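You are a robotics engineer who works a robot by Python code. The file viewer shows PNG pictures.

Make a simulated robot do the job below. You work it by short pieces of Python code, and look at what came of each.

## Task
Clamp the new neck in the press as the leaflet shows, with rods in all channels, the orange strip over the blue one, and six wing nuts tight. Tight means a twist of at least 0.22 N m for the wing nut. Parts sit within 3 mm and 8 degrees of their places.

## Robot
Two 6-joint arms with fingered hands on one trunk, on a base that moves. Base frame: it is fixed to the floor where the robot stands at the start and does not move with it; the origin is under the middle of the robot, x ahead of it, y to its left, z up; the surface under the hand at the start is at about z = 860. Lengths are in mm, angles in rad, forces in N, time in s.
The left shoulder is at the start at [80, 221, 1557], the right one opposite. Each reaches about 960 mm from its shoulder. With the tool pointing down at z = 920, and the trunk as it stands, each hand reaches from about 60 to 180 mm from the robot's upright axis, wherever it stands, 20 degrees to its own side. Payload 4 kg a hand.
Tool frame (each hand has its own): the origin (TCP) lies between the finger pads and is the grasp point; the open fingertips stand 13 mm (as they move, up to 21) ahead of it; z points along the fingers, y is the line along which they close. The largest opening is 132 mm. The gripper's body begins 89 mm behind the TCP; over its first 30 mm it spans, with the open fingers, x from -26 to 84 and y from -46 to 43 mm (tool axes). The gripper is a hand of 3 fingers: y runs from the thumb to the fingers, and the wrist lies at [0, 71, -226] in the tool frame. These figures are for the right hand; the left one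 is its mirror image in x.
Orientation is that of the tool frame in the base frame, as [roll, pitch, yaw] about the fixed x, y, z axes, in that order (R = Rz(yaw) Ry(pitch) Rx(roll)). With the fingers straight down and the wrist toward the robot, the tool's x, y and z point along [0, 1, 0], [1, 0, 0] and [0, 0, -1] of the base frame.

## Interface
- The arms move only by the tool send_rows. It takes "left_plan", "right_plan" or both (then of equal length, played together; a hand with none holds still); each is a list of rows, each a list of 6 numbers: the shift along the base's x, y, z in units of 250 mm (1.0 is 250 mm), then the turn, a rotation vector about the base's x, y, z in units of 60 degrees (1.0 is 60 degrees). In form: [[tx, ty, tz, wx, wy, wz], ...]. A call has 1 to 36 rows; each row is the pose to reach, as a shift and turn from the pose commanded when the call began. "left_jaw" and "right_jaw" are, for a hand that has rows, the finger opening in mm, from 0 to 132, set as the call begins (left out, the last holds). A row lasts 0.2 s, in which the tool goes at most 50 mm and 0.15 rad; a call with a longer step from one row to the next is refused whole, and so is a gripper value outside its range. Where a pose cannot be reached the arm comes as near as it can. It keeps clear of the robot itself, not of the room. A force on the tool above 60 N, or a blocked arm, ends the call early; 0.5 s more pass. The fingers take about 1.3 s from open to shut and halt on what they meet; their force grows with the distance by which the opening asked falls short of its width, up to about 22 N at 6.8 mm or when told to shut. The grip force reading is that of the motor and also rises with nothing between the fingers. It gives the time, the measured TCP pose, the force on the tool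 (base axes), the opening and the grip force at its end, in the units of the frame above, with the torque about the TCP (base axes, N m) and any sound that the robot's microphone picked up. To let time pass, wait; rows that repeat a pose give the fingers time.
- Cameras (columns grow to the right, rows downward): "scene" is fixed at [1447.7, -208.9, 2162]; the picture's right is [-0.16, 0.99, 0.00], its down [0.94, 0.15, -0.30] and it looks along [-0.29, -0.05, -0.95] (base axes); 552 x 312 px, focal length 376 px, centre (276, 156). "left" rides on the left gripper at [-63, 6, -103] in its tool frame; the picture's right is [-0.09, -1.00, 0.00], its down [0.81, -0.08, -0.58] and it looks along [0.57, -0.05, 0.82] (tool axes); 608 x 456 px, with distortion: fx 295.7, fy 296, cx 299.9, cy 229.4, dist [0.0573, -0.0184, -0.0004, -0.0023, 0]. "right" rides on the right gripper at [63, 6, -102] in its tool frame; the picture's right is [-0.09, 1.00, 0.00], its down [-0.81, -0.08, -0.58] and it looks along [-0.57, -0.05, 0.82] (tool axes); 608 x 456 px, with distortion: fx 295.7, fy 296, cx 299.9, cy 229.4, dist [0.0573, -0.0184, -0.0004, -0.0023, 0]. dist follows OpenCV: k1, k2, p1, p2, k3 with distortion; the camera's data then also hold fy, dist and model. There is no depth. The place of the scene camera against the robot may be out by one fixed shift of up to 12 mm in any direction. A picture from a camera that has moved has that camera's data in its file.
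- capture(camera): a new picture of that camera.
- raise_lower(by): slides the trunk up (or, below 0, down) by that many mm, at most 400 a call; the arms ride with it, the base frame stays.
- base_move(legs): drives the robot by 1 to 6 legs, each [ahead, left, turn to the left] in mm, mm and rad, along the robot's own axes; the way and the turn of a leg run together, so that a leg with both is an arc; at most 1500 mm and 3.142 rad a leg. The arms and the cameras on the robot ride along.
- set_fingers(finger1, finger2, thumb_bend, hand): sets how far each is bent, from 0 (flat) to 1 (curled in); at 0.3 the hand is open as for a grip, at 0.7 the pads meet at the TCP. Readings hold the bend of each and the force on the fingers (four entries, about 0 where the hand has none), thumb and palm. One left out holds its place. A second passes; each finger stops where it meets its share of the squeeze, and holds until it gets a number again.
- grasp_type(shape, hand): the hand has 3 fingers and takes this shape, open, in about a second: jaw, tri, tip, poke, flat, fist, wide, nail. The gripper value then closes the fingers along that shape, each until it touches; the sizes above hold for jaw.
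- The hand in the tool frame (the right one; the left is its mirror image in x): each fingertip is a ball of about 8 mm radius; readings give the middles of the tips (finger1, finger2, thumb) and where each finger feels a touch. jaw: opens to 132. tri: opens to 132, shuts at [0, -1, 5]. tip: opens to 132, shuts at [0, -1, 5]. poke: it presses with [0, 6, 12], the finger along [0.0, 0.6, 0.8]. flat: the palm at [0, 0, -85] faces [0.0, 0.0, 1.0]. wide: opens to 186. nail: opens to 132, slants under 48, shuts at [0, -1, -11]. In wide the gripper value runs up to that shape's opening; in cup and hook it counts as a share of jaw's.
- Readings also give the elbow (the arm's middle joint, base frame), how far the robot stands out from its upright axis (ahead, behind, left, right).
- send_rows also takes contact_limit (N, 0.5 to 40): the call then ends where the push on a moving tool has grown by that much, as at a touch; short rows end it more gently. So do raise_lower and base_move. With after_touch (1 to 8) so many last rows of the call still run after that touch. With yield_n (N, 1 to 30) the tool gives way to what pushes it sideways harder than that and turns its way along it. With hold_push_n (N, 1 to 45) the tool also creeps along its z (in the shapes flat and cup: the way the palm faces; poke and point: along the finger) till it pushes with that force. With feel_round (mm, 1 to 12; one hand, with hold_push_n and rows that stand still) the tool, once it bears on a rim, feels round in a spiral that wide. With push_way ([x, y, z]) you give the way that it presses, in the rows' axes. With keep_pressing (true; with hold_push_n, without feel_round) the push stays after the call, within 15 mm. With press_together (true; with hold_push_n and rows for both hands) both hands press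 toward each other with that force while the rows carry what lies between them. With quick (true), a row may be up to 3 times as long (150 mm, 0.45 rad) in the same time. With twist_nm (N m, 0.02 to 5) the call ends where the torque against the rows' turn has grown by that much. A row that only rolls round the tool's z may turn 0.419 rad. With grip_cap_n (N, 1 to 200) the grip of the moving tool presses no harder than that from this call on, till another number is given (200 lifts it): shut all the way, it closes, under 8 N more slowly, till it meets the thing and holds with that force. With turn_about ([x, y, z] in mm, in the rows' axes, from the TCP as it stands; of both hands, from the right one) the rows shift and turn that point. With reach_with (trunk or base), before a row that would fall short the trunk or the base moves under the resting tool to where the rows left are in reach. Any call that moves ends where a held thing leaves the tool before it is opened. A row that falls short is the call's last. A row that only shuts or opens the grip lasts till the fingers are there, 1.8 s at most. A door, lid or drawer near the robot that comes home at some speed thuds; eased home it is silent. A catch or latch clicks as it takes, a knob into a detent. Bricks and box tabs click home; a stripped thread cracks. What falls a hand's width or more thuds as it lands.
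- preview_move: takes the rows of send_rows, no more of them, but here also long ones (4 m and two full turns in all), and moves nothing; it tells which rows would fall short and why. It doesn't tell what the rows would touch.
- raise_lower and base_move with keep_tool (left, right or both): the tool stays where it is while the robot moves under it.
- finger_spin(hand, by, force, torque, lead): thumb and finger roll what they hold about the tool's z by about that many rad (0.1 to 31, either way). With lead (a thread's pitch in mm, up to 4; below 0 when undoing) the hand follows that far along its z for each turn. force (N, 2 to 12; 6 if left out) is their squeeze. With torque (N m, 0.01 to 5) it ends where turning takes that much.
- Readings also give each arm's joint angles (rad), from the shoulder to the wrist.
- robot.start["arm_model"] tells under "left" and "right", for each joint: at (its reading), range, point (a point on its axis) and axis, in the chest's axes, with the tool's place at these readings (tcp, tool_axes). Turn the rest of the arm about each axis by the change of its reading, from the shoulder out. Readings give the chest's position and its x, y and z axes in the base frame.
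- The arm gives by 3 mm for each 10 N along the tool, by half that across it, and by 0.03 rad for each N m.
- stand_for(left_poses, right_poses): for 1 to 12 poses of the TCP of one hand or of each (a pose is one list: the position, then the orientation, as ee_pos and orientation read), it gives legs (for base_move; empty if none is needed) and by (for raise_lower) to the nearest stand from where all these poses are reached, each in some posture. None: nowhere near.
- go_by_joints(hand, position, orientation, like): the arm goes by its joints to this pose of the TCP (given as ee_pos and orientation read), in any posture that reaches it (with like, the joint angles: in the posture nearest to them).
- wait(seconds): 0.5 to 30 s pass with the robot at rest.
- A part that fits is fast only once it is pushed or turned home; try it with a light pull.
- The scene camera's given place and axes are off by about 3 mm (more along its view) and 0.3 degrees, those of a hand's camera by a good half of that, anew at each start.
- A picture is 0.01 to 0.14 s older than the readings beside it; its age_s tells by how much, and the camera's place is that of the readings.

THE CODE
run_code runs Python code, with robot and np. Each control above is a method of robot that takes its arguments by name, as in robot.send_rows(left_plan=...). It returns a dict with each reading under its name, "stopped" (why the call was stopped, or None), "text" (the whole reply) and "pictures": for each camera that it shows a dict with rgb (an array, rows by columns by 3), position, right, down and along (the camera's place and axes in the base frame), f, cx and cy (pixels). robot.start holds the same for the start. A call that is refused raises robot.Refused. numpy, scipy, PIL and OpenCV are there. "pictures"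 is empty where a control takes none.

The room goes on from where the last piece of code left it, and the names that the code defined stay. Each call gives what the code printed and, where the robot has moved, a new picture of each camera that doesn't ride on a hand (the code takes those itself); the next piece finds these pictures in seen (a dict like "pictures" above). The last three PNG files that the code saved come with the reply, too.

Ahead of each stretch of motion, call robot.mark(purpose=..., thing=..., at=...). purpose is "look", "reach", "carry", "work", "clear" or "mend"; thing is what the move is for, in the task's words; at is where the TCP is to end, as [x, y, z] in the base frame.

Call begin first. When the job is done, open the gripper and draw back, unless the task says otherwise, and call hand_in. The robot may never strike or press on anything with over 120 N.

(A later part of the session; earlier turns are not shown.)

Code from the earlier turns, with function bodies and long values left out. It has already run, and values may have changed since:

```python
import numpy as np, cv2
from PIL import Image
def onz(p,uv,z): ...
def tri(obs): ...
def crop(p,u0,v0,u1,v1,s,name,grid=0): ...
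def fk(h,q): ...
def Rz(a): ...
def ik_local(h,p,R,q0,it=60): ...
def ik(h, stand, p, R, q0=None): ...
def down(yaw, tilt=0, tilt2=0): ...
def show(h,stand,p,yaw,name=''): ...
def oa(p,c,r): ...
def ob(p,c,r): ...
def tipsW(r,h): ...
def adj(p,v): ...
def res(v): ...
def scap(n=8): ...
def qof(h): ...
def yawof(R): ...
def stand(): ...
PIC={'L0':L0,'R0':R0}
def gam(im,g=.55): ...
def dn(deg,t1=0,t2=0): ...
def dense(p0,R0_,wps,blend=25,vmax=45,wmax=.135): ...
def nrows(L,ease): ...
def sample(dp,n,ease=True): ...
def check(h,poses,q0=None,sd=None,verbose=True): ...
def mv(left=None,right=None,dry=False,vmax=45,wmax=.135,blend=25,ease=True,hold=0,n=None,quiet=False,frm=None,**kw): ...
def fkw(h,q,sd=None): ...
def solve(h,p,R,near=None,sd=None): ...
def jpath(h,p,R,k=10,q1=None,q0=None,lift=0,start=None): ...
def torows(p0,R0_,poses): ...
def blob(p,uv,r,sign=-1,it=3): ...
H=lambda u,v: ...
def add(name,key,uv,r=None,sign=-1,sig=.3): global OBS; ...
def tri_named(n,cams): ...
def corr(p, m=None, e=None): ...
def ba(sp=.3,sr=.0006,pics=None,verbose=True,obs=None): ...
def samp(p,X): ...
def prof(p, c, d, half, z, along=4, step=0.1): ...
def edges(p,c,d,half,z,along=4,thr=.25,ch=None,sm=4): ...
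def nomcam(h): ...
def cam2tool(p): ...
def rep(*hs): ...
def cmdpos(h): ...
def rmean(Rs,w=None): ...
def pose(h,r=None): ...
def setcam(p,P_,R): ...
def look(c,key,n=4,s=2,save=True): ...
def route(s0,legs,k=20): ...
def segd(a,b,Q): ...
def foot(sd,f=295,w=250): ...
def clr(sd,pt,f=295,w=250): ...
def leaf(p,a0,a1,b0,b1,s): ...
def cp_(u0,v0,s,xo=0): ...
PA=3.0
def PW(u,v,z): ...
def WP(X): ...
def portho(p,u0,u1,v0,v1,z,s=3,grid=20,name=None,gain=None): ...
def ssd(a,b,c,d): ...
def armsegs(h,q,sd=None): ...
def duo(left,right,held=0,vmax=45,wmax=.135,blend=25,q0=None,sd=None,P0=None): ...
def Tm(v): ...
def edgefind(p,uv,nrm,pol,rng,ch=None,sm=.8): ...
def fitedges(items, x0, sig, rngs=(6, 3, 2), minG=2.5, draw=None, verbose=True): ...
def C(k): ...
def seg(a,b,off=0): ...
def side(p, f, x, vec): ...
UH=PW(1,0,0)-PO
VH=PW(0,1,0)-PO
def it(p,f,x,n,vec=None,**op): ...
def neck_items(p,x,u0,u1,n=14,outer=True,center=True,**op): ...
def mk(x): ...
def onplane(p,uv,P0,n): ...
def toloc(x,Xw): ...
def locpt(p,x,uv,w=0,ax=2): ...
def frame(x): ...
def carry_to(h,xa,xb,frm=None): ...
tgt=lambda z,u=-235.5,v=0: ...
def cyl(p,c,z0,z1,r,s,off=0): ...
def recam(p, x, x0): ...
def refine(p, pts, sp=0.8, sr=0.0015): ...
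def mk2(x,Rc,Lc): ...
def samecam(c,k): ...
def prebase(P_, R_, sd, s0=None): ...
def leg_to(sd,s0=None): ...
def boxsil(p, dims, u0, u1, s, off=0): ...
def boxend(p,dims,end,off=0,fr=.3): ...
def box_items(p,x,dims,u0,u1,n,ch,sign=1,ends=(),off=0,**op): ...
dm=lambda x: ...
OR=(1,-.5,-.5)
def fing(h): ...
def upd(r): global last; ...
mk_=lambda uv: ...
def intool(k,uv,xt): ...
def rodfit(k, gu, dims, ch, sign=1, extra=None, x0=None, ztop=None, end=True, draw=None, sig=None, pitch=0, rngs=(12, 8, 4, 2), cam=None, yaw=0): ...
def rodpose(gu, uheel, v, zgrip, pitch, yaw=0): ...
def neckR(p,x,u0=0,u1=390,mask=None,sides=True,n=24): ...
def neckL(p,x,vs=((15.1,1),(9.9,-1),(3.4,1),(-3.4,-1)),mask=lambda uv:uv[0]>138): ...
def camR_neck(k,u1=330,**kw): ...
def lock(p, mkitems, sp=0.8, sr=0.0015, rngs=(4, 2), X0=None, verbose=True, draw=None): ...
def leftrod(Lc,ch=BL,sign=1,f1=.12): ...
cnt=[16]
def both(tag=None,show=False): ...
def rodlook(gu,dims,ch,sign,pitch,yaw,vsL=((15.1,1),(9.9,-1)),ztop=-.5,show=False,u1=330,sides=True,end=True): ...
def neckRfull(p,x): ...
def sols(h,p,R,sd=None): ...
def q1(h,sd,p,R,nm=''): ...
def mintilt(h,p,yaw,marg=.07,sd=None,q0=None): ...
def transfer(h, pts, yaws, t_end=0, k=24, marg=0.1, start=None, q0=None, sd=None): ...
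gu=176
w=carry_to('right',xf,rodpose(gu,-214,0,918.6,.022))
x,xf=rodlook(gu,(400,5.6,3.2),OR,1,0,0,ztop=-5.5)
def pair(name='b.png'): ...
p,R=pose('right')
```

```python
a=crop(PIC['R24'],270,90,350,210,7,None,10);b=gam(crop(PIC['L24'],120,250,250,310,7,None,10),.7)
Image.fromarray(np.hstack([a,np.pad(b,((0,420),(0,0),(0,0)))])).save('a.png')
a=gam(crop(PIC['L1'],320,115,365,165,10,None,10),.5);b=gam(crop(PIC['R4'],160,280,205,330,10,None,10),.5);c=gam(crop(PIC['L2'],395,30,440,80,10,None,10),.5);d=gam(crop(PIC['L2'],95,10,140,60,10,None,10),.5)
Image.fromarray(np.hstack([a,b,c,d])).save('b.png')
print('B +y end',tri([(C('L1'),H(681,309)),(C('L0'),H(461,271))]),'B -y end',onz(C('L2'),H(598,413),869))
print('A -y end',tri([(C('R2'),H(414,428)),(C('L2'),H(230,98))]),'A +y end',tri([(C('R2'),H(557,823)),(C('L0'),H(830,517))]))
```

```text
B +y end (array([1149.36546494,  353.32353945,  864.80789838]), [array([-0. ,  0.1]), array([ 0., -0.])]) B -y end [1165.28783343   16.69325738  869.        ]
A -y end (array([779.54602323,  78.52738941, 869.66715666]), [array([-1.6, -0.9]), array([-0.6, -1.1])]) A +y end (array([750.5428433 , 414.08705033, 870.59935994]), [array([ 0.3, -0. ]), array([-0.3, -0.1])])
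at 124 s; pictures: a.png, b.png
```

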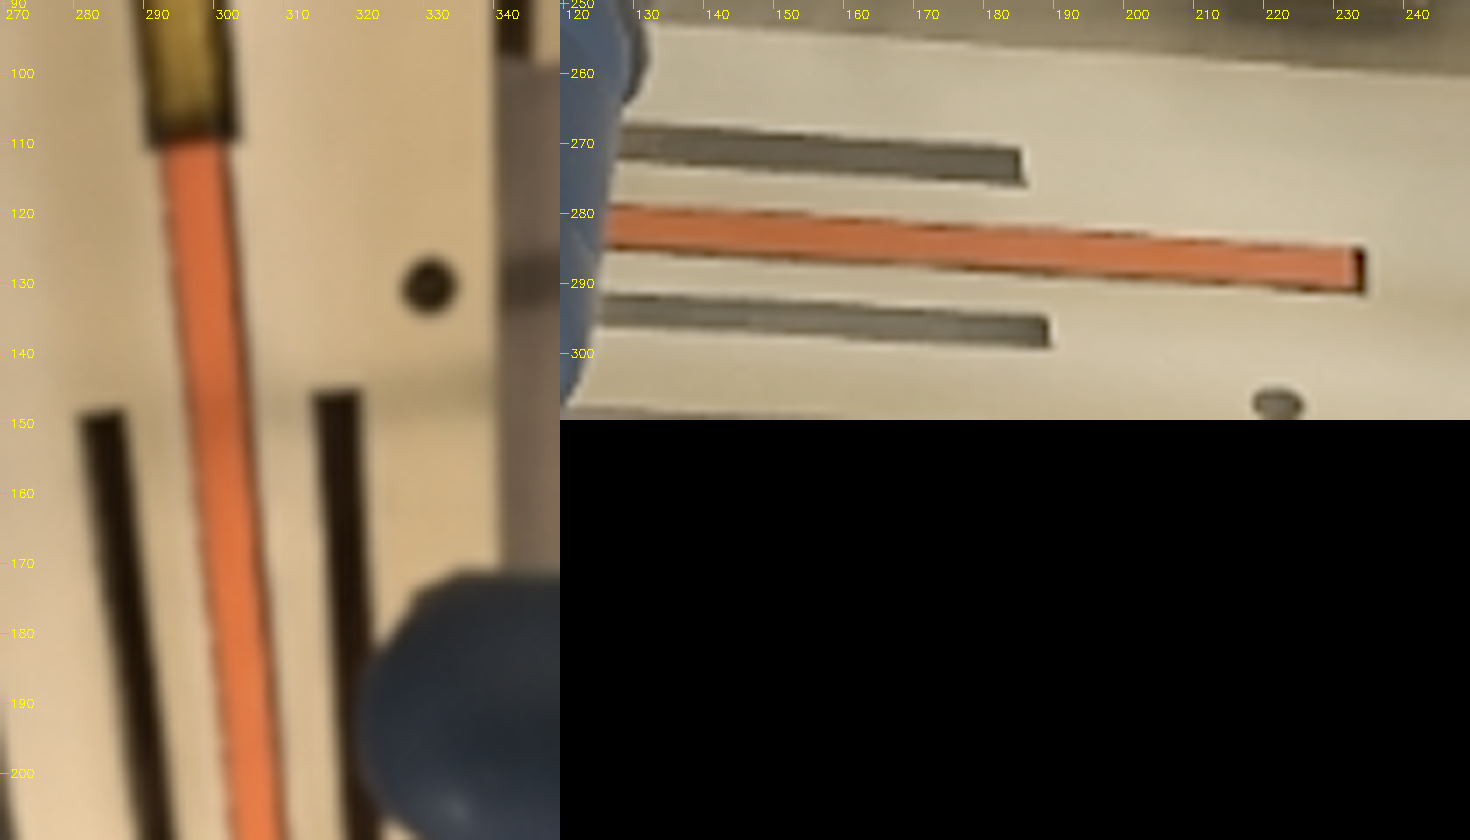

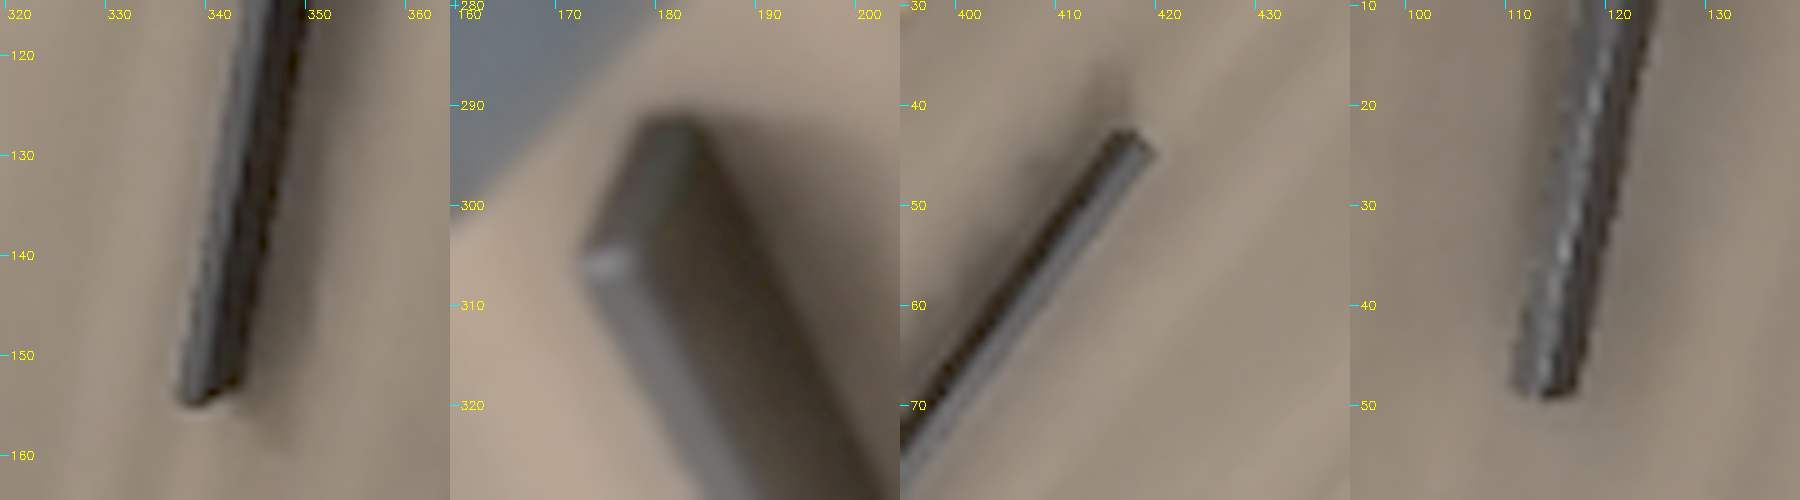

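```python
GR=(1,0,-1)
def initbox(a,b,z,w,hh):
    a=WP(np.r_[a,z]);b=WP(np.r_[b,z]);return np.r_[a[0],a[1],z,0,0,np.arctan2(b[1]-a[1],b[0]-a[0]),np.hypot(*(b-a)[:2]),w,hh]
x0=initbox((779.5,78.5),(750.5,415),870,3.5,9.5)
I=box_items(C('R2'),x0,dm,.02,.98,20,GR,-1,ends=(0,1),minG=1.5)+box_items(C('R4'),x0,dm,.02,.4,12,GR,-1,ends=(0,),minG=1.5)+box_items(C('L0'),x0,dm,.25,.98,20,GR,-1,ends=(1,),minG=1.5)+box_items(C('L2'),x0,dm,.02,.12,6,GR,-1,ends=(0,),minG=1.5)
xA=fitedges(I,x0,[3,3,1,.001,.002,.01,4,1,2],rngs=(4,3,2));print(Tm(xA)([(0,0,0),(xA[6],0,0)]))
x0=initbox((1165,16.7),(1147,353),870,3.5,9.5)
I=box_items(C('L2'),x0,dm,.02,.98,20,GR,-1,ends=(0,1),minG=1.5)+box_items(C('L1'),x0,dm,.5,.98,12,GR,-1,ends=(1,),minG=1.5)+box_items(C('L0'),x0,dm,.45,.98,12,GR,-1,ends=(1,),minG=1.5)
xB=fitedges(I,x0,[3,3,1,.001,.002,.01,4,1,2],rngs=(4,3,2));print(Tm(xB)([(0,0,0),(xB[6],0,0)]))
q=cp_(160,280,10,450);R4=C('R4')
print([onplane(R4,q(*a),np.array([779,78.5,0]),np.array([-.086,.996,0])).round(1) for a in[(580,262),(635,270),(645,118),(700,115)]])
```

```text
fit [ 756.8832 -383.5373  875.057     0.0004   -0.0129   -0.0222  338.9482    1.0297   16.1015] | res [(0, 20, -0.5), (1, 11, 1.5), (2, 3, 0.7), (3, 3, 0.1), (4, 12, 0.3), (5, 9, -0.4), (6, 3, -1.0), (7, 20, 0.1), (8, 20, 0.1), (9, 3, -0.1), (10, 6, 0.8), (11, 6, -0.8), (12, 3, 0.1)]
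[[778.37611249  76.77313928 875.05696207]
 [753.12847839 414.75155693 870.69152062]]
  fit [674.2438   0.5836 872.3413   0.      -0.0021   0.0034 338.9404   2.2426  16.4657] | res [(0, 20, -0.1), (1, 20, 0.0), (2, 3, 0.0), (3, 3, -0.4), (4, 12, 0.2), (5, 12, -0.0), (6, 3, 0.1), (7, 12, 0.0), (8, 12, 0.1), (9, 3, 0.4)]
[[1166.29561889   14.35035708  872.34129303]
 [1149.7229433   352.88463537  871.63207569]]
[array([781.8,  78.7, 870. ]), array([778. ,  78.4, 871. ]), array([781.8,  78.7, 858.3]), array([778.2,  78.4, 858.5])]
at 124 s; pictures: none, as the robot has not moved
```

```python
xB=initbox((1166.3,14.4),(1149.7,352.9),871.5,4,11);gB=Tm(xB)((197,0,0));yB=180+PA-np.degrees(xB[5]);print(gB,yB)
robot.mark(purpose='reach',thing='black rod',at=[gB[0],gB[1],895])
upd(robot.grasp_type(shape='jaw',hand='right'))
h1=((gB[0],gB[1],950),dn(yB,-10));h2=((gB[0]+1,gB[1],897),dn(yB,-3))
wr=jpath('right',*h1,lift=15)+[h2]
print([np.round(a[0]).tolist() for a in wr])
mv(right=wr,blend=12,right_jaw=16,grip_cap_n=10);fing('right')
look('right','Rb1');
```

```text
[1156.65073911  211.16354277  871.5       ] 182.80752908003595
Traceback (most recent call last):
  File "code77", line 6, in <module>
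    wr=jpath('right',*h1,lift=15)+[h2]
       ~~~~~^^^^^^^^^^^^^^^^^^^^^
  File "code13", line 11, in jpath
    q0=qof(h) if q0 is None else q0;q1=solve(h,p,R,q0) if q1 is None else q1
                                       ~~~~~^^^^^^^^^^
  File "code13", line 7, in solve
    if not s: raise RuntimeError('no IK')
              ^^^^^^^^^^^^^^^^^^^^^^^^^^^
RuntimeError: no IK
at 125 s; pictures: scene
```

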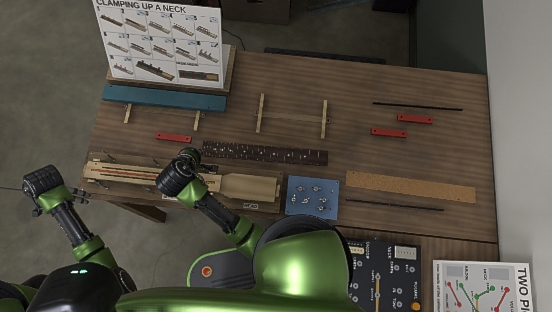

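```python
def lean(h,p,yaw,marg=.1,sd=None,tmin=0):
    q=solve(h,p,dn(yaw,-45),sd=sd)
    for t in range(45,tmin-1,-1):
        o=ik(h,sd or stand(),p,dn(yaw,-t),q)[0]
        if o['ep']>1 or o['er']>.005 or o['q'][4]<-2.007+marg:t+=1;break
        q=o['q']
    print('  lean',t);return (np.array(p,float),dn(yaw,-t))
h1=lean('right',(gB[0],gB[1],945),yB);h2=lean('right',(gB[0]+1,gB[1],895),yB,tmin=3)
wr=jpath('right',*h1,lift=15)+[h2]
print([np.round(a[0]).tolist() for a in wr])
mv(right=wr,blend=12,right_jaw=16,grip_cap_n=10);fing('right')
look('right','Rb1');
```

```text
lean 22
  lean 6
[[1136.0, -442.0, 1015.0], [1086.0, -389.0, 1009.0], [1045.0, -327.0, 1004.0], [1014.0, -256.0, 998.0], [997.0, -177.0, 992.0], [995.0, -95.0, 984.0], [1010.0, -11.0, 976.0], [1042.0, 71.0, 966.0], [1091.0, 146.0, 956.0], [1157.0, 211.0, 945.0], [1158.0, 211.0, 895.0]]
  plan right n 27 minmarg 0.10 maxdq 0.13 elbowz 1144 err 0.0 q end [ 1.23  0.3   1.25 -0.49 -1.9  -0.99] elbow [1334.  -50. 1173.]
  >> ["right joints allow a turn about the tool's z of: [0.175, -1.92]"]
t 131.3 stopped None | stand [1584.1   -338.3     -2.776 1520.1  ]
  right [1157.5  210.3  894.6] rd- [-0.5 -0.   0.6] yaw -177.19 z [-0.104 -0.003] F [-0.2, 0.4, -0.2] T [-0.02, 0.0, -0.01] w 15.3 g 0.0 q [ 1.22  0.3   1.25 -0.48 -1.9  -0.98]
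  tips [[12.2, 16.5, 5.4], [-12.1, 15.9, 6.0], [0.0, -17.5, 4.7]] ff [0.1, 0.0, 0.0, 0.0, 0.0, 0.0] touch None
at 131 s; pictures: scene, Rb1.png
```

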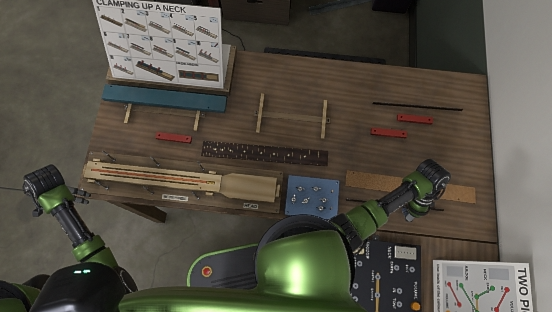

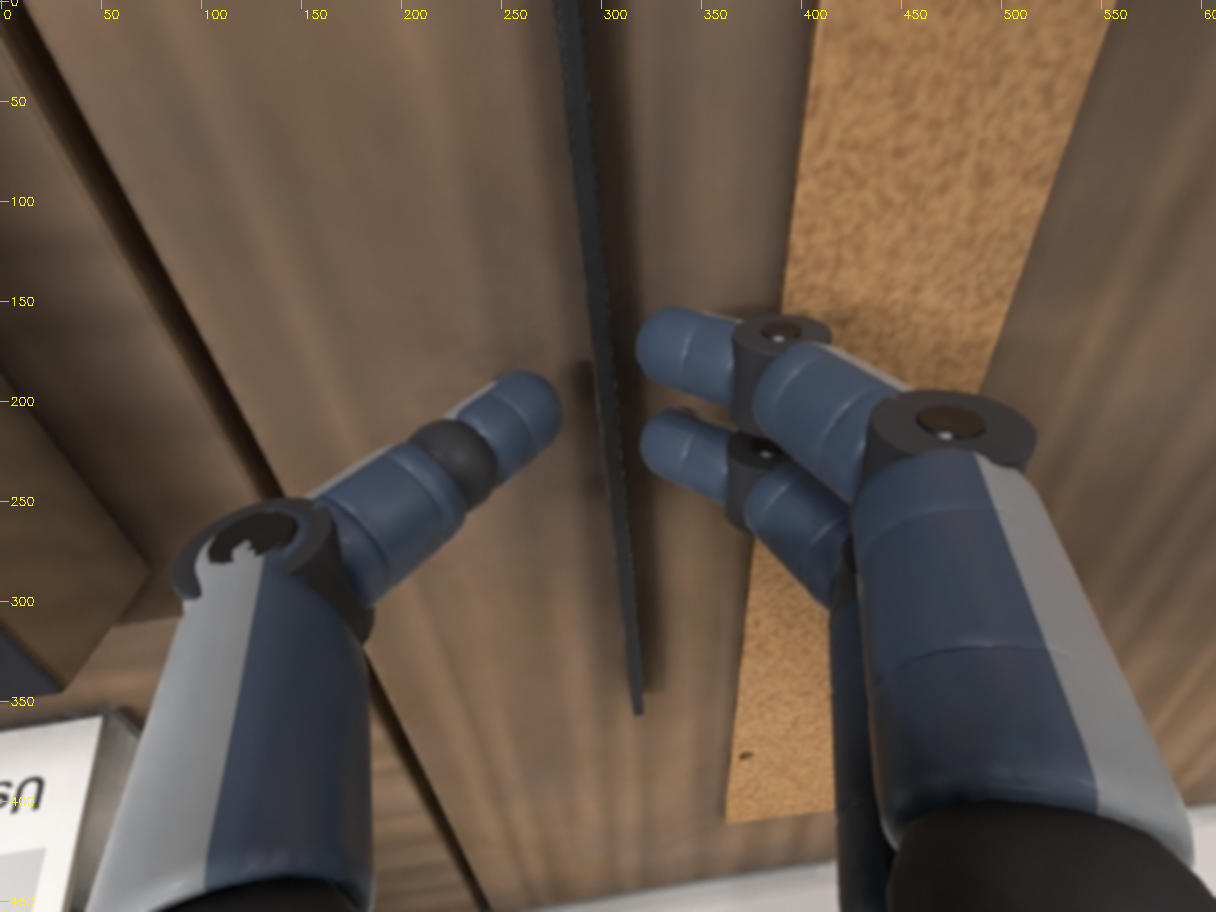

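```python
def hue(p):
    q=dict(p);f=p['rgbf'];g=(f[...,0]-f[...,2])/(f.sum(2)+25)*400;q['rgbf']=np.repeat(g[...,None],3,2).astype(np.float32);return q
look('right','Rb1',n=12,save=False);Rb=C('Rb1');Rh=hue(Rb)
for y in(160,190,240,290,330):
    c=Tm(xB)((y-14.4,0,0));print(y,edges(Rh,c[:2],(1,.049),9,871.5,sm=3),edges(Rb,c[:2],(1,.049),9,871.5,sm=3))
I=box_items(Rh,xB,dm,.42,.99,30,None,-1,ends=(1,),minG=2)
x1=fitedges(I,xB,[2,3,.5,.001,.002,.01,.01,1,.01],rngs=(5,3,2));print(Tm(x1)((197,0,0)),PA-np.degrees(x1[5]))
crop(PIC['Rb1'],255,0,345,120,8,'a.png',10);
```

```text
160 [(-4.5, -31), (-0.3, 27)] [(-3.8, 8), (0.2, 14), (4.7, 6)]
190 [(-4.6, -25), (-0.6, 19)] [(-4.8, 5), (-0.2, 15), (5.3, 5)]
240 [(-4.9, -21), (-0.3, 13)] [(-4.9, 9), (-0.6, 8), (0.8, -2), (6.3, 5)]
290 [(-5.2, -21), (-0.6, 17)] [(-5.0, 10), (-0.3, 7), (8.1, 4)]
330 [(-5.3, -21), (-0.8, 18)] [(-8.3, -5), (-5.1, 6), (0.1, 12)]
  fit [673.2212  -1.7004 871.4042  -0.      -0.0002   0.0005 338.9068   3.7709  11.    ] | res [(0, 30, 0.0), (1, 30, -0.1), (2, 3, 0.0)]
[1153.86345454  209.94509721  871.3717385 ] 2.969298130663001
at 131 s; pictures: a.png
```

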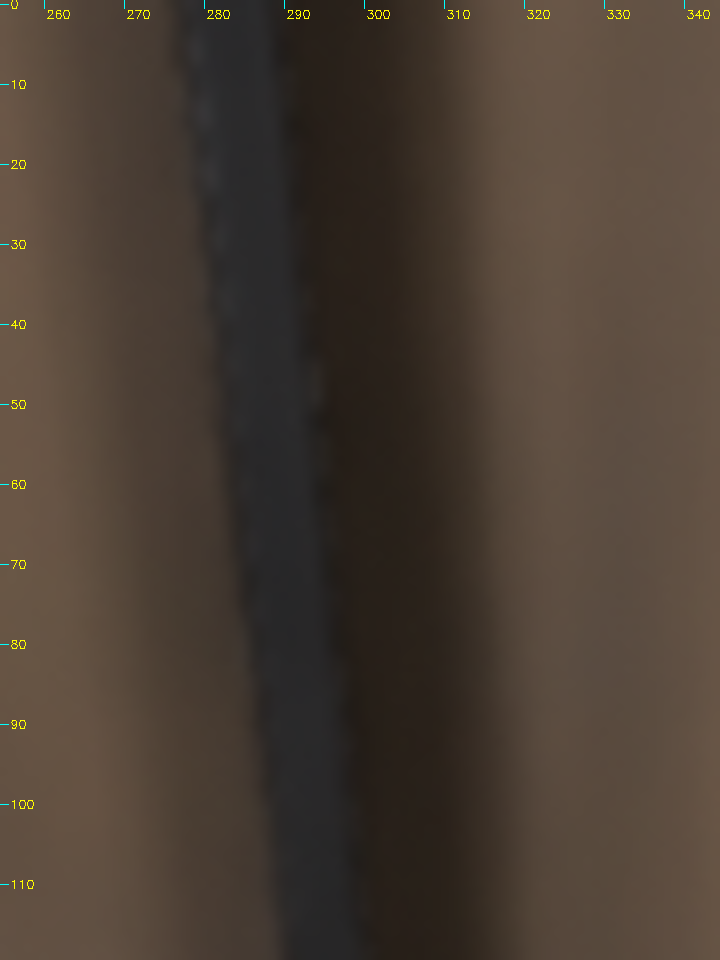

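```python
def tcp_for(pt,R,tool): return np.array(pt,float)-R@np.array(tool,float)
g=Tm(x1)((197,0,0));R=dn(183,-3);P_=tcp_for((g[0],g[1],869.0),R,(0,.4,4.7));print(P_)
robot.mark(purpose='reach',thing='black rod',at=P_.tolist())
mv(right=[(P_+[0,0,12],R),(P_,R)],vmax=9,blend=3);fing('right')
look('right','Rb2',save=False);Rh=hue(C('Rb2'));p,R=pose('right')
I=box_items(Rh,x1,dm,.42,.99,30,None,-1,ends=(1,),minG=2,mask=lambda uv:not 150<uv[1]<250)
x2=fitedges(I,x1,[2,3,.5,.001,.002,.01,.01,.1,.01],rngs=(6,3,2));print('in tool',R.T@(Tm(x2)((197,0,-2.5))-p))
crop(PIC['Rb2'],220,120,400,270,6,'a.png',10);
```

```text
[1154.50800081  209.97887645  873.67262443]
  plan right n 4 minmarg 0.11 maxdq 0.05 elbowz 1175 err 0.0 q end [ 1.2   0.34  1.12 -0.51 -1.86 -0.93] elbow [1322.  -41. 1179.]
  >> ["right joints allow a turn about the tool's z of: [0.349, -1.92]"]
t 132.6 stopped None | stand [1584.6   -338.6     -2.776 1520.2  ]
  right [1154.9  210.7  875.5] rd- [-0.3  0.5  0.3] yaw -177.30 z [-0.052 -0.004] F [-0.4, 0.3, 4.0] T [0.01, -0.05, -0.01] w 15.4 g 0.0 q [ 1.2   0.35  1.11 -0.5  -1.87 -0.93]
  tips [[12.2, 16.5, 5.4], [-12.1, 15.9, 6.0], [-0.2, -16.3, 4.4]] ff [0.0, 0.0, 0.0, 0.0, 3.4, 0.1] touch [None, None, [-1.1, -17.9, 14.1]]
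  fit [673.2867  -1.0439 871.5158  -0.       0.0007   0.0013 338.9068   4.3434  11.    ] | res [(0, 23, 0.1), (1, 23, -0.2), (2, 3, -0.0)]
in tool [ 0.6121088  -0.06712882  6.36057771]
at 133 s; pictures: scene, a.png
```

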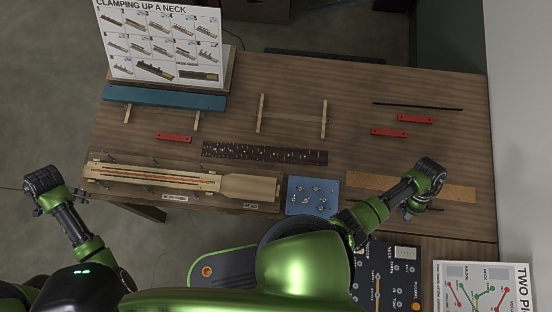

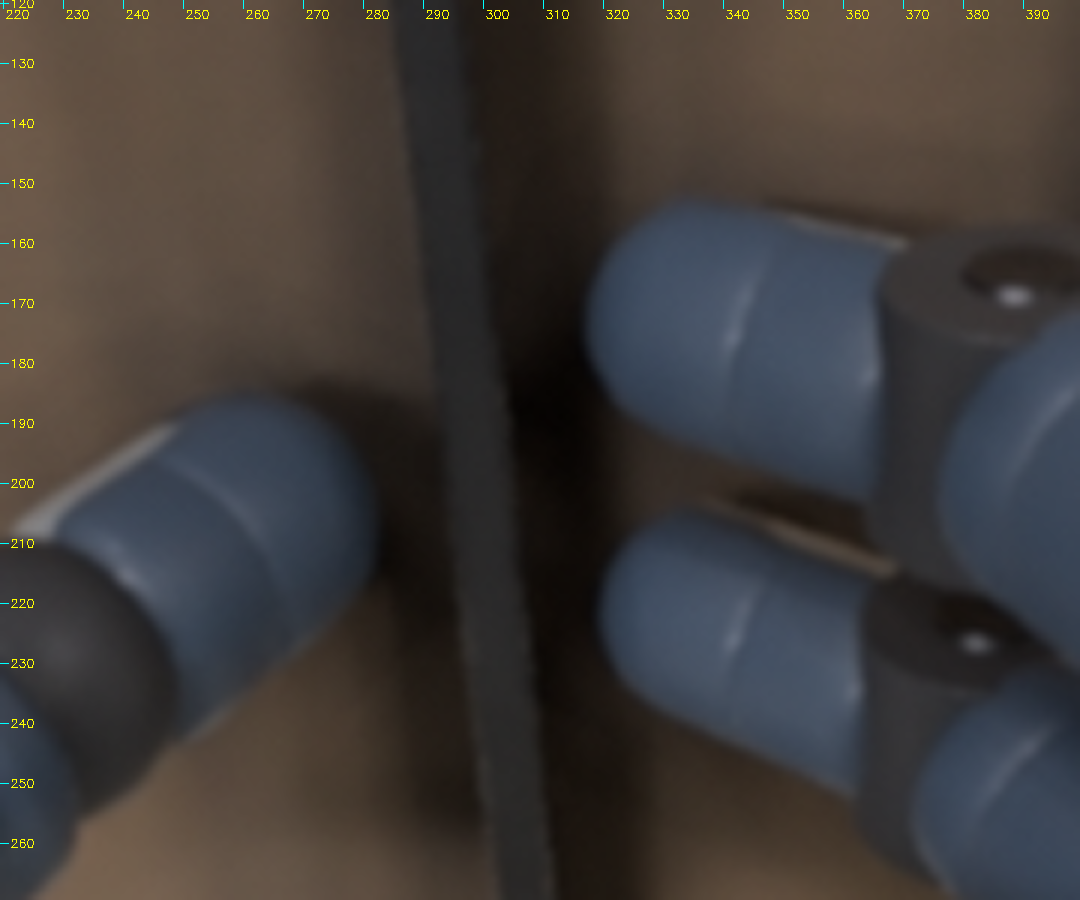

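```python
p,R=pose('right')
mv(right=[(p,R)],n=1,hold=2,right_jaw=0,grip_cap_n=7.5,hold_push_n=4);fing('right')
look('right','Rb3',save=False)
p,R=pose('right')
robot.mark(purpose='carry',thing='black rod',at=(p+[0,0,24]).tolist())
mv(right=[(p+[0,0,8],R),(p+[0,0,24],dn(183,-8))],vmax=8,blend=3);fing('right')
look('right','Rb4');
```

```text
plan right n 3 minmarg 0.14 maxdq 0.00 elbowz 1180 err 0.0 q end [ 1.2   0.34  1.12 -0.51 -1.87 -0.93] elbow [1322.  -41. 1180.]
  >> ["right joints allow a turn about the tool's z of: [0.524, -1.92]"]
t 134.2 stopped None | stand [1583.7   -337.5     -2.776 1519.9  ]
  right [1154.7  210.5  874.9] rd- [-0.   0.2  0.5] yaw -177.30 z [-0.052 -0.006] F [0.3, -0.3, 4.0] T [0.01, -0.07, -0.01] w 1.0 g 7.5 q [ 1.2   0.35  1.11 -0.5  -1.87 -0.93]
  tips [[12.3, 7.3, 5.2], [-11.7, 6.3, 5.5], [-0.3, -10.3, 4.1]] ff [4.0, 3.9, 0.1, 0.0, 11.7, 0.0] touch [[12.6, 1.3, 4.9], [-10.9, 1.2, 4.2], [0.0, -5.1, 6.6]]
  plan right n 5 minmarg 0.11 maxdq 0.06 elbowz 1170 err 0.0 q end [ 1.23  0.28  1.29 -0.46 -1.9  -1.  ] elbow [1338.  -52. 1170.]
  >> ["right joints allow a turn about the tool's z of: [0.175, -1.92]"]
t 135.7 stopped None | stand [1584.7   -337.8     -2.776 1520.6  ]
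  right [1154.4  210.6  897. ] rd- [ 0.3  0.3 -0.4] yaw -176.74 z [-0.137 -0.006] F [-0.2, 0.0, 0.7] T [0.02, -0.06, -0.02] w 0.3 g 7.0 q [ 1.23  0.29  1.28 -0.46 -1.89 -0.99]
  tips [[12.3, 7.3, 5.2], [-11.7, 6.3, 5.5], [-0.3, -10.3, 4.1]] ff [3.7, 3.6, 0.0, 0.0, 7.3, 0.0] touch [[11.3, 1.1, 5.2], [-11.4, 0.7, 4.9], [0.1, -2.7, 3.5]]
at 136 s; pictures: scene, Rb4.png
```

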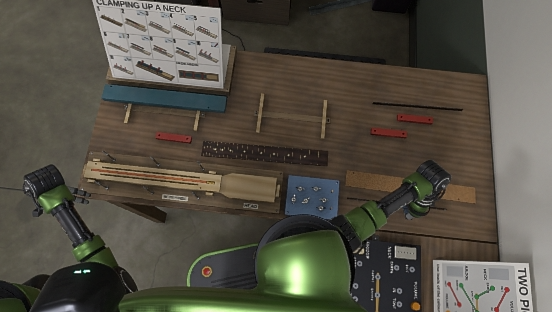

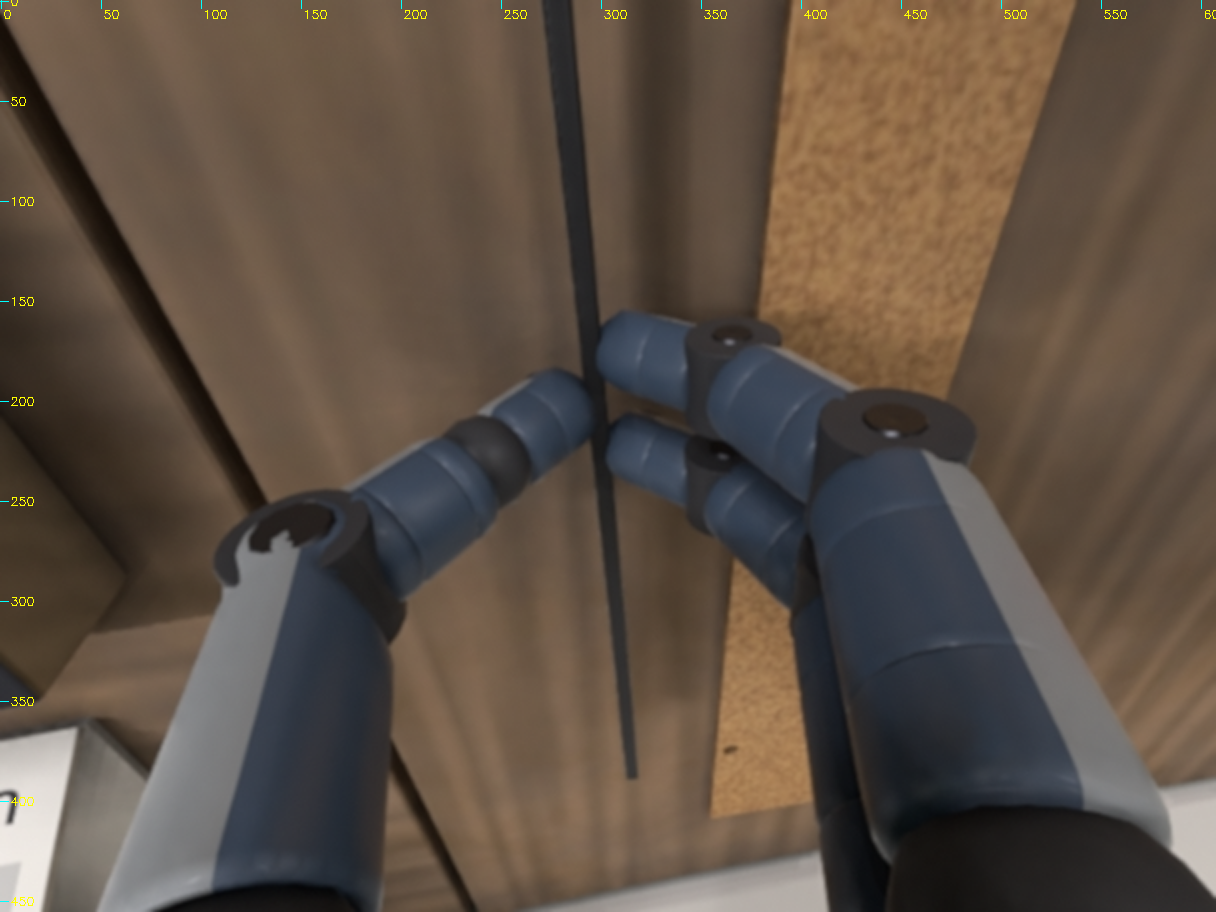

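```python
gu=142;vc=-12.5
def hov_c(z,vc): return (PW(-180.2+gu+3,vc,z),dn(3,-3))
wr=transfer('right',[(1140,195,960),(1050,-60,1015),(1080,-400,1040),PW(-180.2+gu+3,vc,1035)],[192,240,305,363])+[hov_c(938,vc)]
duo(None,wr,held=200)
robot.mark(purpose='carry',thing='black rod',at=wr[-1][0].tolist())
mv(right=wr,blend=14,vmax=44,wmax=.135);fing('right')
kr,kl=both(show=True)
```

```text
lean [ 8. 18. 24. 28. 32. 36. 39. 44. 48. 52. 56. 58. 58. 58. 58. 58. 58. 58. 58. 37. 20.  8.  3.  1.  0.]
  arms clearance (39, 30, 'fore', 'wr')
  plan right n 34 minmarg 0.06 maxdq 0.15 elbowz 1145 err 0.0 q end [-0.88  0.53  1.01 -0.61 -1.32 -1.86] elbow [1359. -369. 1215.]
  >> ["right joints allow a turn about the tool's z of: [0.873, -0.873]"]
t 143.5 stopped None | stand [1584.1   -340.6     -2.776 1520.4  ]
  right [1190.6 -695.9  938.6] rd- [-0.8 -0.5  0.2] yaw 3.08 z [0.054 0.003] F [-0.4, 0.3, 0.8] T [0.01, 0.01, 0.03] w 0.0 g 7.8 q [-0.87  0.52  1.03 -0.61 -1.33 -1.87]
  tips [[12.3, 7.3, 5.2], [-12.0, 6.3, 5.2], [-0.3, -10.3, 4.1]] ff [3.7, 3.7, 0.1, 0.0, 7.2, 0.0] touch [[13.6, 1.2, 4.7], [-11.1, 0.8, 4.6], [-0.3, -3.7, 5.1]]
at 144 s; pictures: scene, R25.png, L25.png
```

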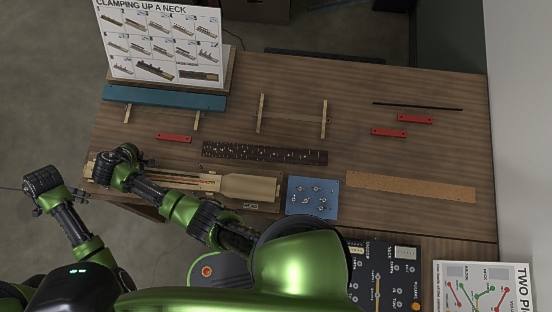

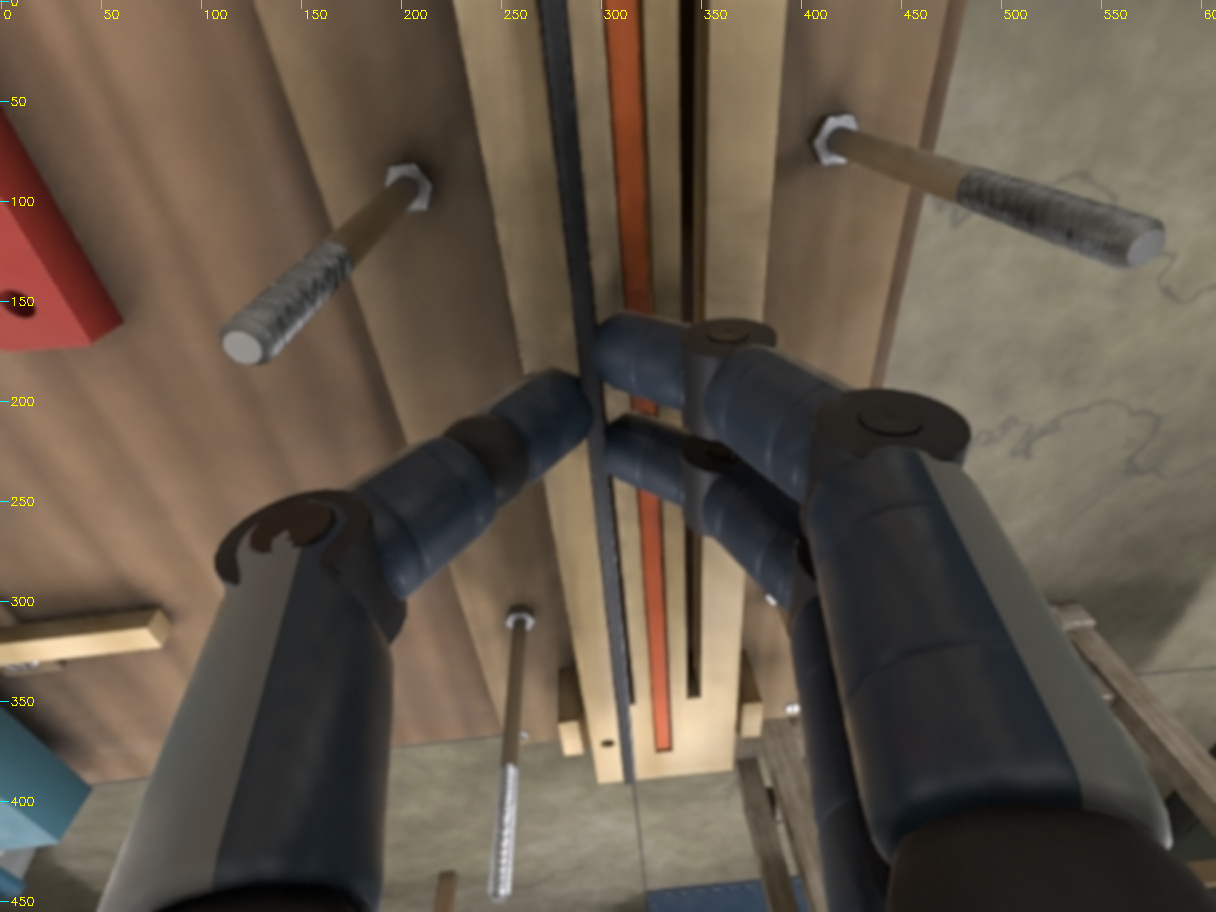

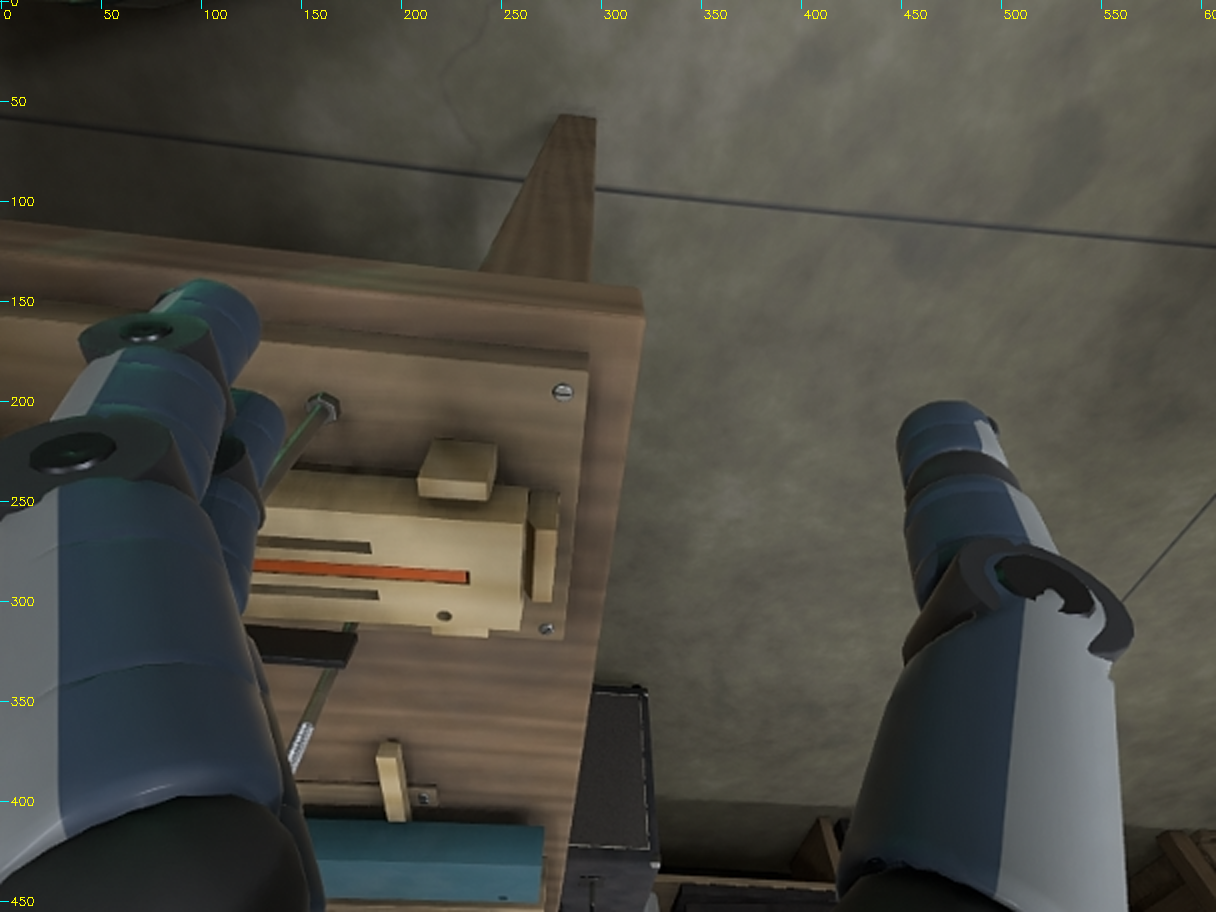

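```python
def neckR2(p,x,vc,u1=270):
    mk_=lambda uv:not(150<uv[1]<310)
    s0=-np.sign(vc)
    I=[it(p,seg((36,s*29,0),(u1,s*29,0)),x,26,-s*VH,mask=mk_) for s in(1,-1)]
    I+=[it(p,seg((58,s0*15.2,0),(u1,s0*15.2,0)),x,26,s0*VH,mask=mk_),it(p,seg((58,s0*9.8,0),(u1,s0*9.8,0)),x,26,-s0*VH,mask=mk_)]
    I+=[it(p,seg((24,s*3.55,0),(u1,s*3.55,0)),x,26,s*VH,mask=mk_,ch=(0,.5,.5)) for s in(1,-1)]
    return I
def carbonlook(gu,vc,new=True,roll=0,end=True,pitch=0,hh=11,left=True):
    kr,kl=both() if new else('R%d'%cnt[0],'L%d'%cnt[0])
    Rl=lock(C(kr),lambda p,x:neckR2(p,x,vc),verbose=False)
    Ll=lock(C(kl),lambda p,x:neckL(p,x,((15.1,1),(9.9,-1)) if vc<0 else ()),verbose=False)
    ex=(lambda xf:box_items(hue(Ll),xf,dm,.005,.08,10,None,-1,ends=(0,),mask=lambda uv:uv[0]>140)) if left else None
    r=rodfit(kr,gu,(339,4,hh),None,-1,ztop=3.4,cam=hue(Rl),extra=ex,draw='a.png',end=end,rngs=(6,4,2),pitch=pitch,sig=[1,3,1,.001,.03,.03,.6])
    return r+(Rl,Ll)
x,xf,Rl,Ll=carbonlook(gu,vc,new=False,end=False)
for u in(20,0,-100,-150):print(u,edges(hue(Rl),PW(u,vc,0)[:2],VH[:2],6,935,sm=3),edges(Rl,PW(u,vc,0)[:2],VH[:2],6,935,sm=3,thr=.1))
a=gam(crop(PIC['R25'],255,0,325,90,10,None,10),.6);b=gam(crop(PIC['L25'],120,270,210,360,10,None,10),.6)
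Image.fromarray(np.hstack([a,b])).save('b.png')
```

```text
fit [-33.9803 -12.6783 935.3084   0.      -0.0066   0.0089   3.4135] | res [(0, 27, 0.3), (1, 27, 0.0), (2, 9, -0.1), (4, 3, -0.0)]
  heel [-176.   -13.9  936.2] grip [-34.  -12.7 935.3] head [163.  -10.9 934. ] pitch -0.0066 yaw 0.0089
20 [(-1.3, -49), (2.0, 41)] [(-5.4, -10), (-1.9, -46), (-0.9, 7), (2.5, 69)]
0 [(-1.5, -38), (1.6, 38)] [(-2.0, -40), (2.2, 53)]
-100 [(-2.6, -27), (1.3, 44)] [(-3.3, -55), (1.0, -40), (2.3, 83)]
-150 [(-2.8, -22), (-0.2, 18)] [(-3.7, -75), (0.3, 59)]
at 144 s; pictures: b.png
```

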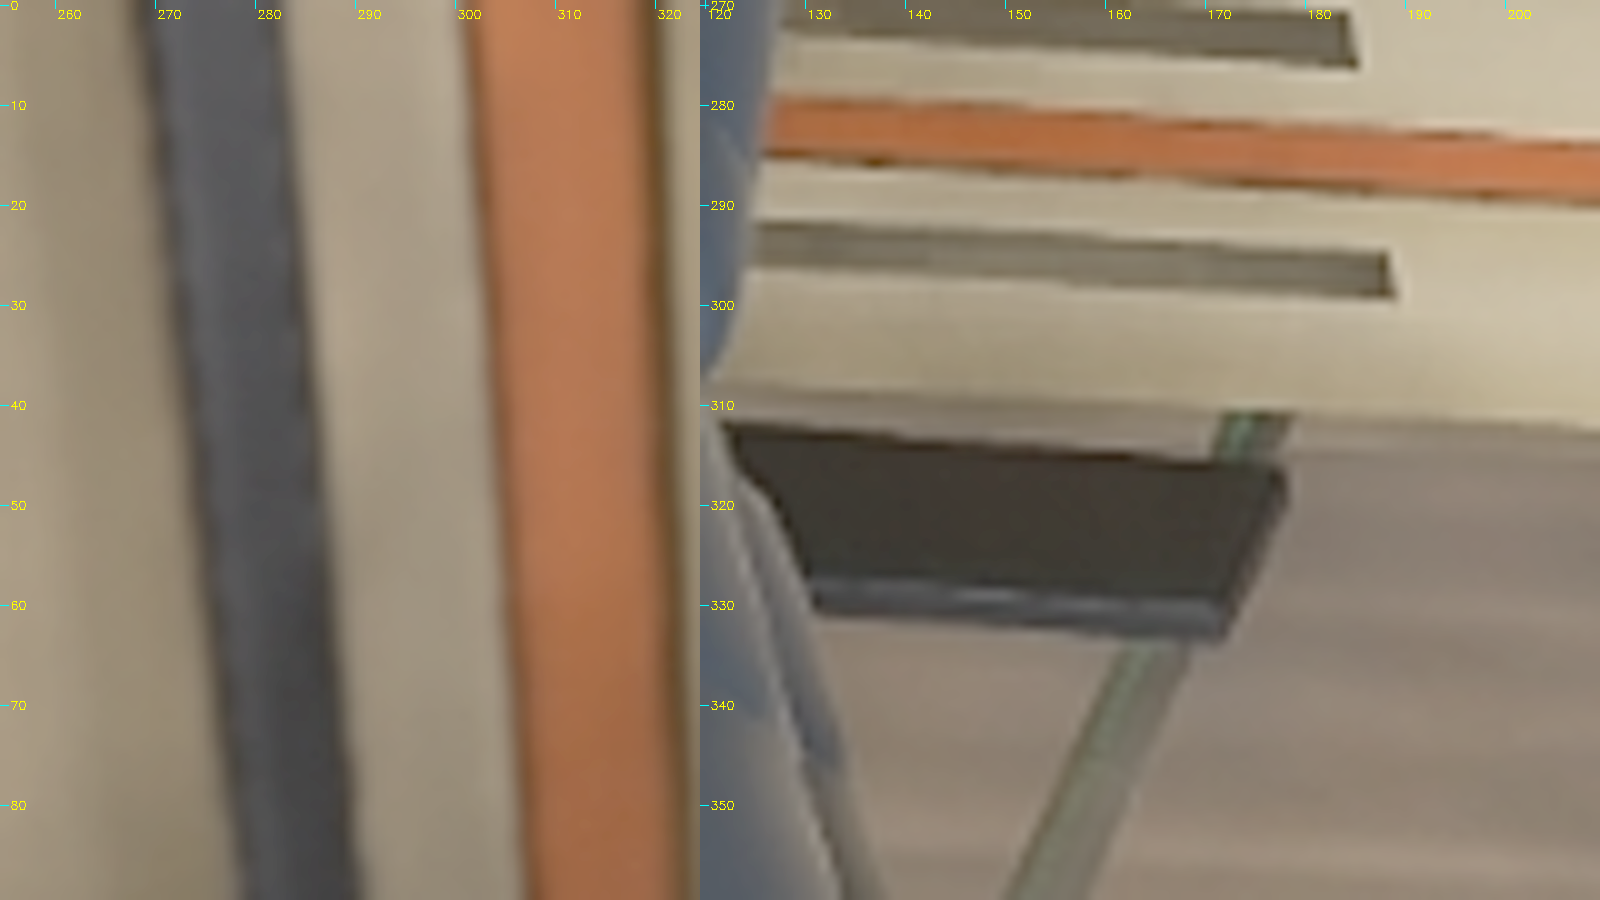

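```python
print('h',[WP(onplane(Ll,uv,PW(0,xf[1]+2,0),VH)).round(1) for uv in[(165,315.3),(160,328.6)]])
w=carry_to('right',xf,rodpose(gu,-177.5,vc-.003*gu,930,.046,.003))
robot.mark(purpose='carry',thing='black rod',at=w[0].tolist())
mv(right=[w],n=3,quiet=True)
x,xf,Rl,Ll=carbonlook(gu,vc,end=False,hh=11.5)
pair()
```

```text
h [array([-169.8,  -11.9,  928.2]), array([-170.6,  -11.9,  939.4])]
  >> ["right joints allow a turn about the tool's z of: [0.698, -0.873]"]
  fit [-35.5579 -13.017  915.8466   0.       0.0112   0.0018   4.2674] | res [(0, 27, 0.1), (1, 27, -0.1), (2, 10, -0.0), (4, 1, -0.1)]
  heel [-177.5  -13.3  914.2] grip [-35.6 -13.  915.8] head [161.4 -12.7 918.1] pitch 0.0112 yaw 0.0018
at 145 s; pictures: scene, b.png
```

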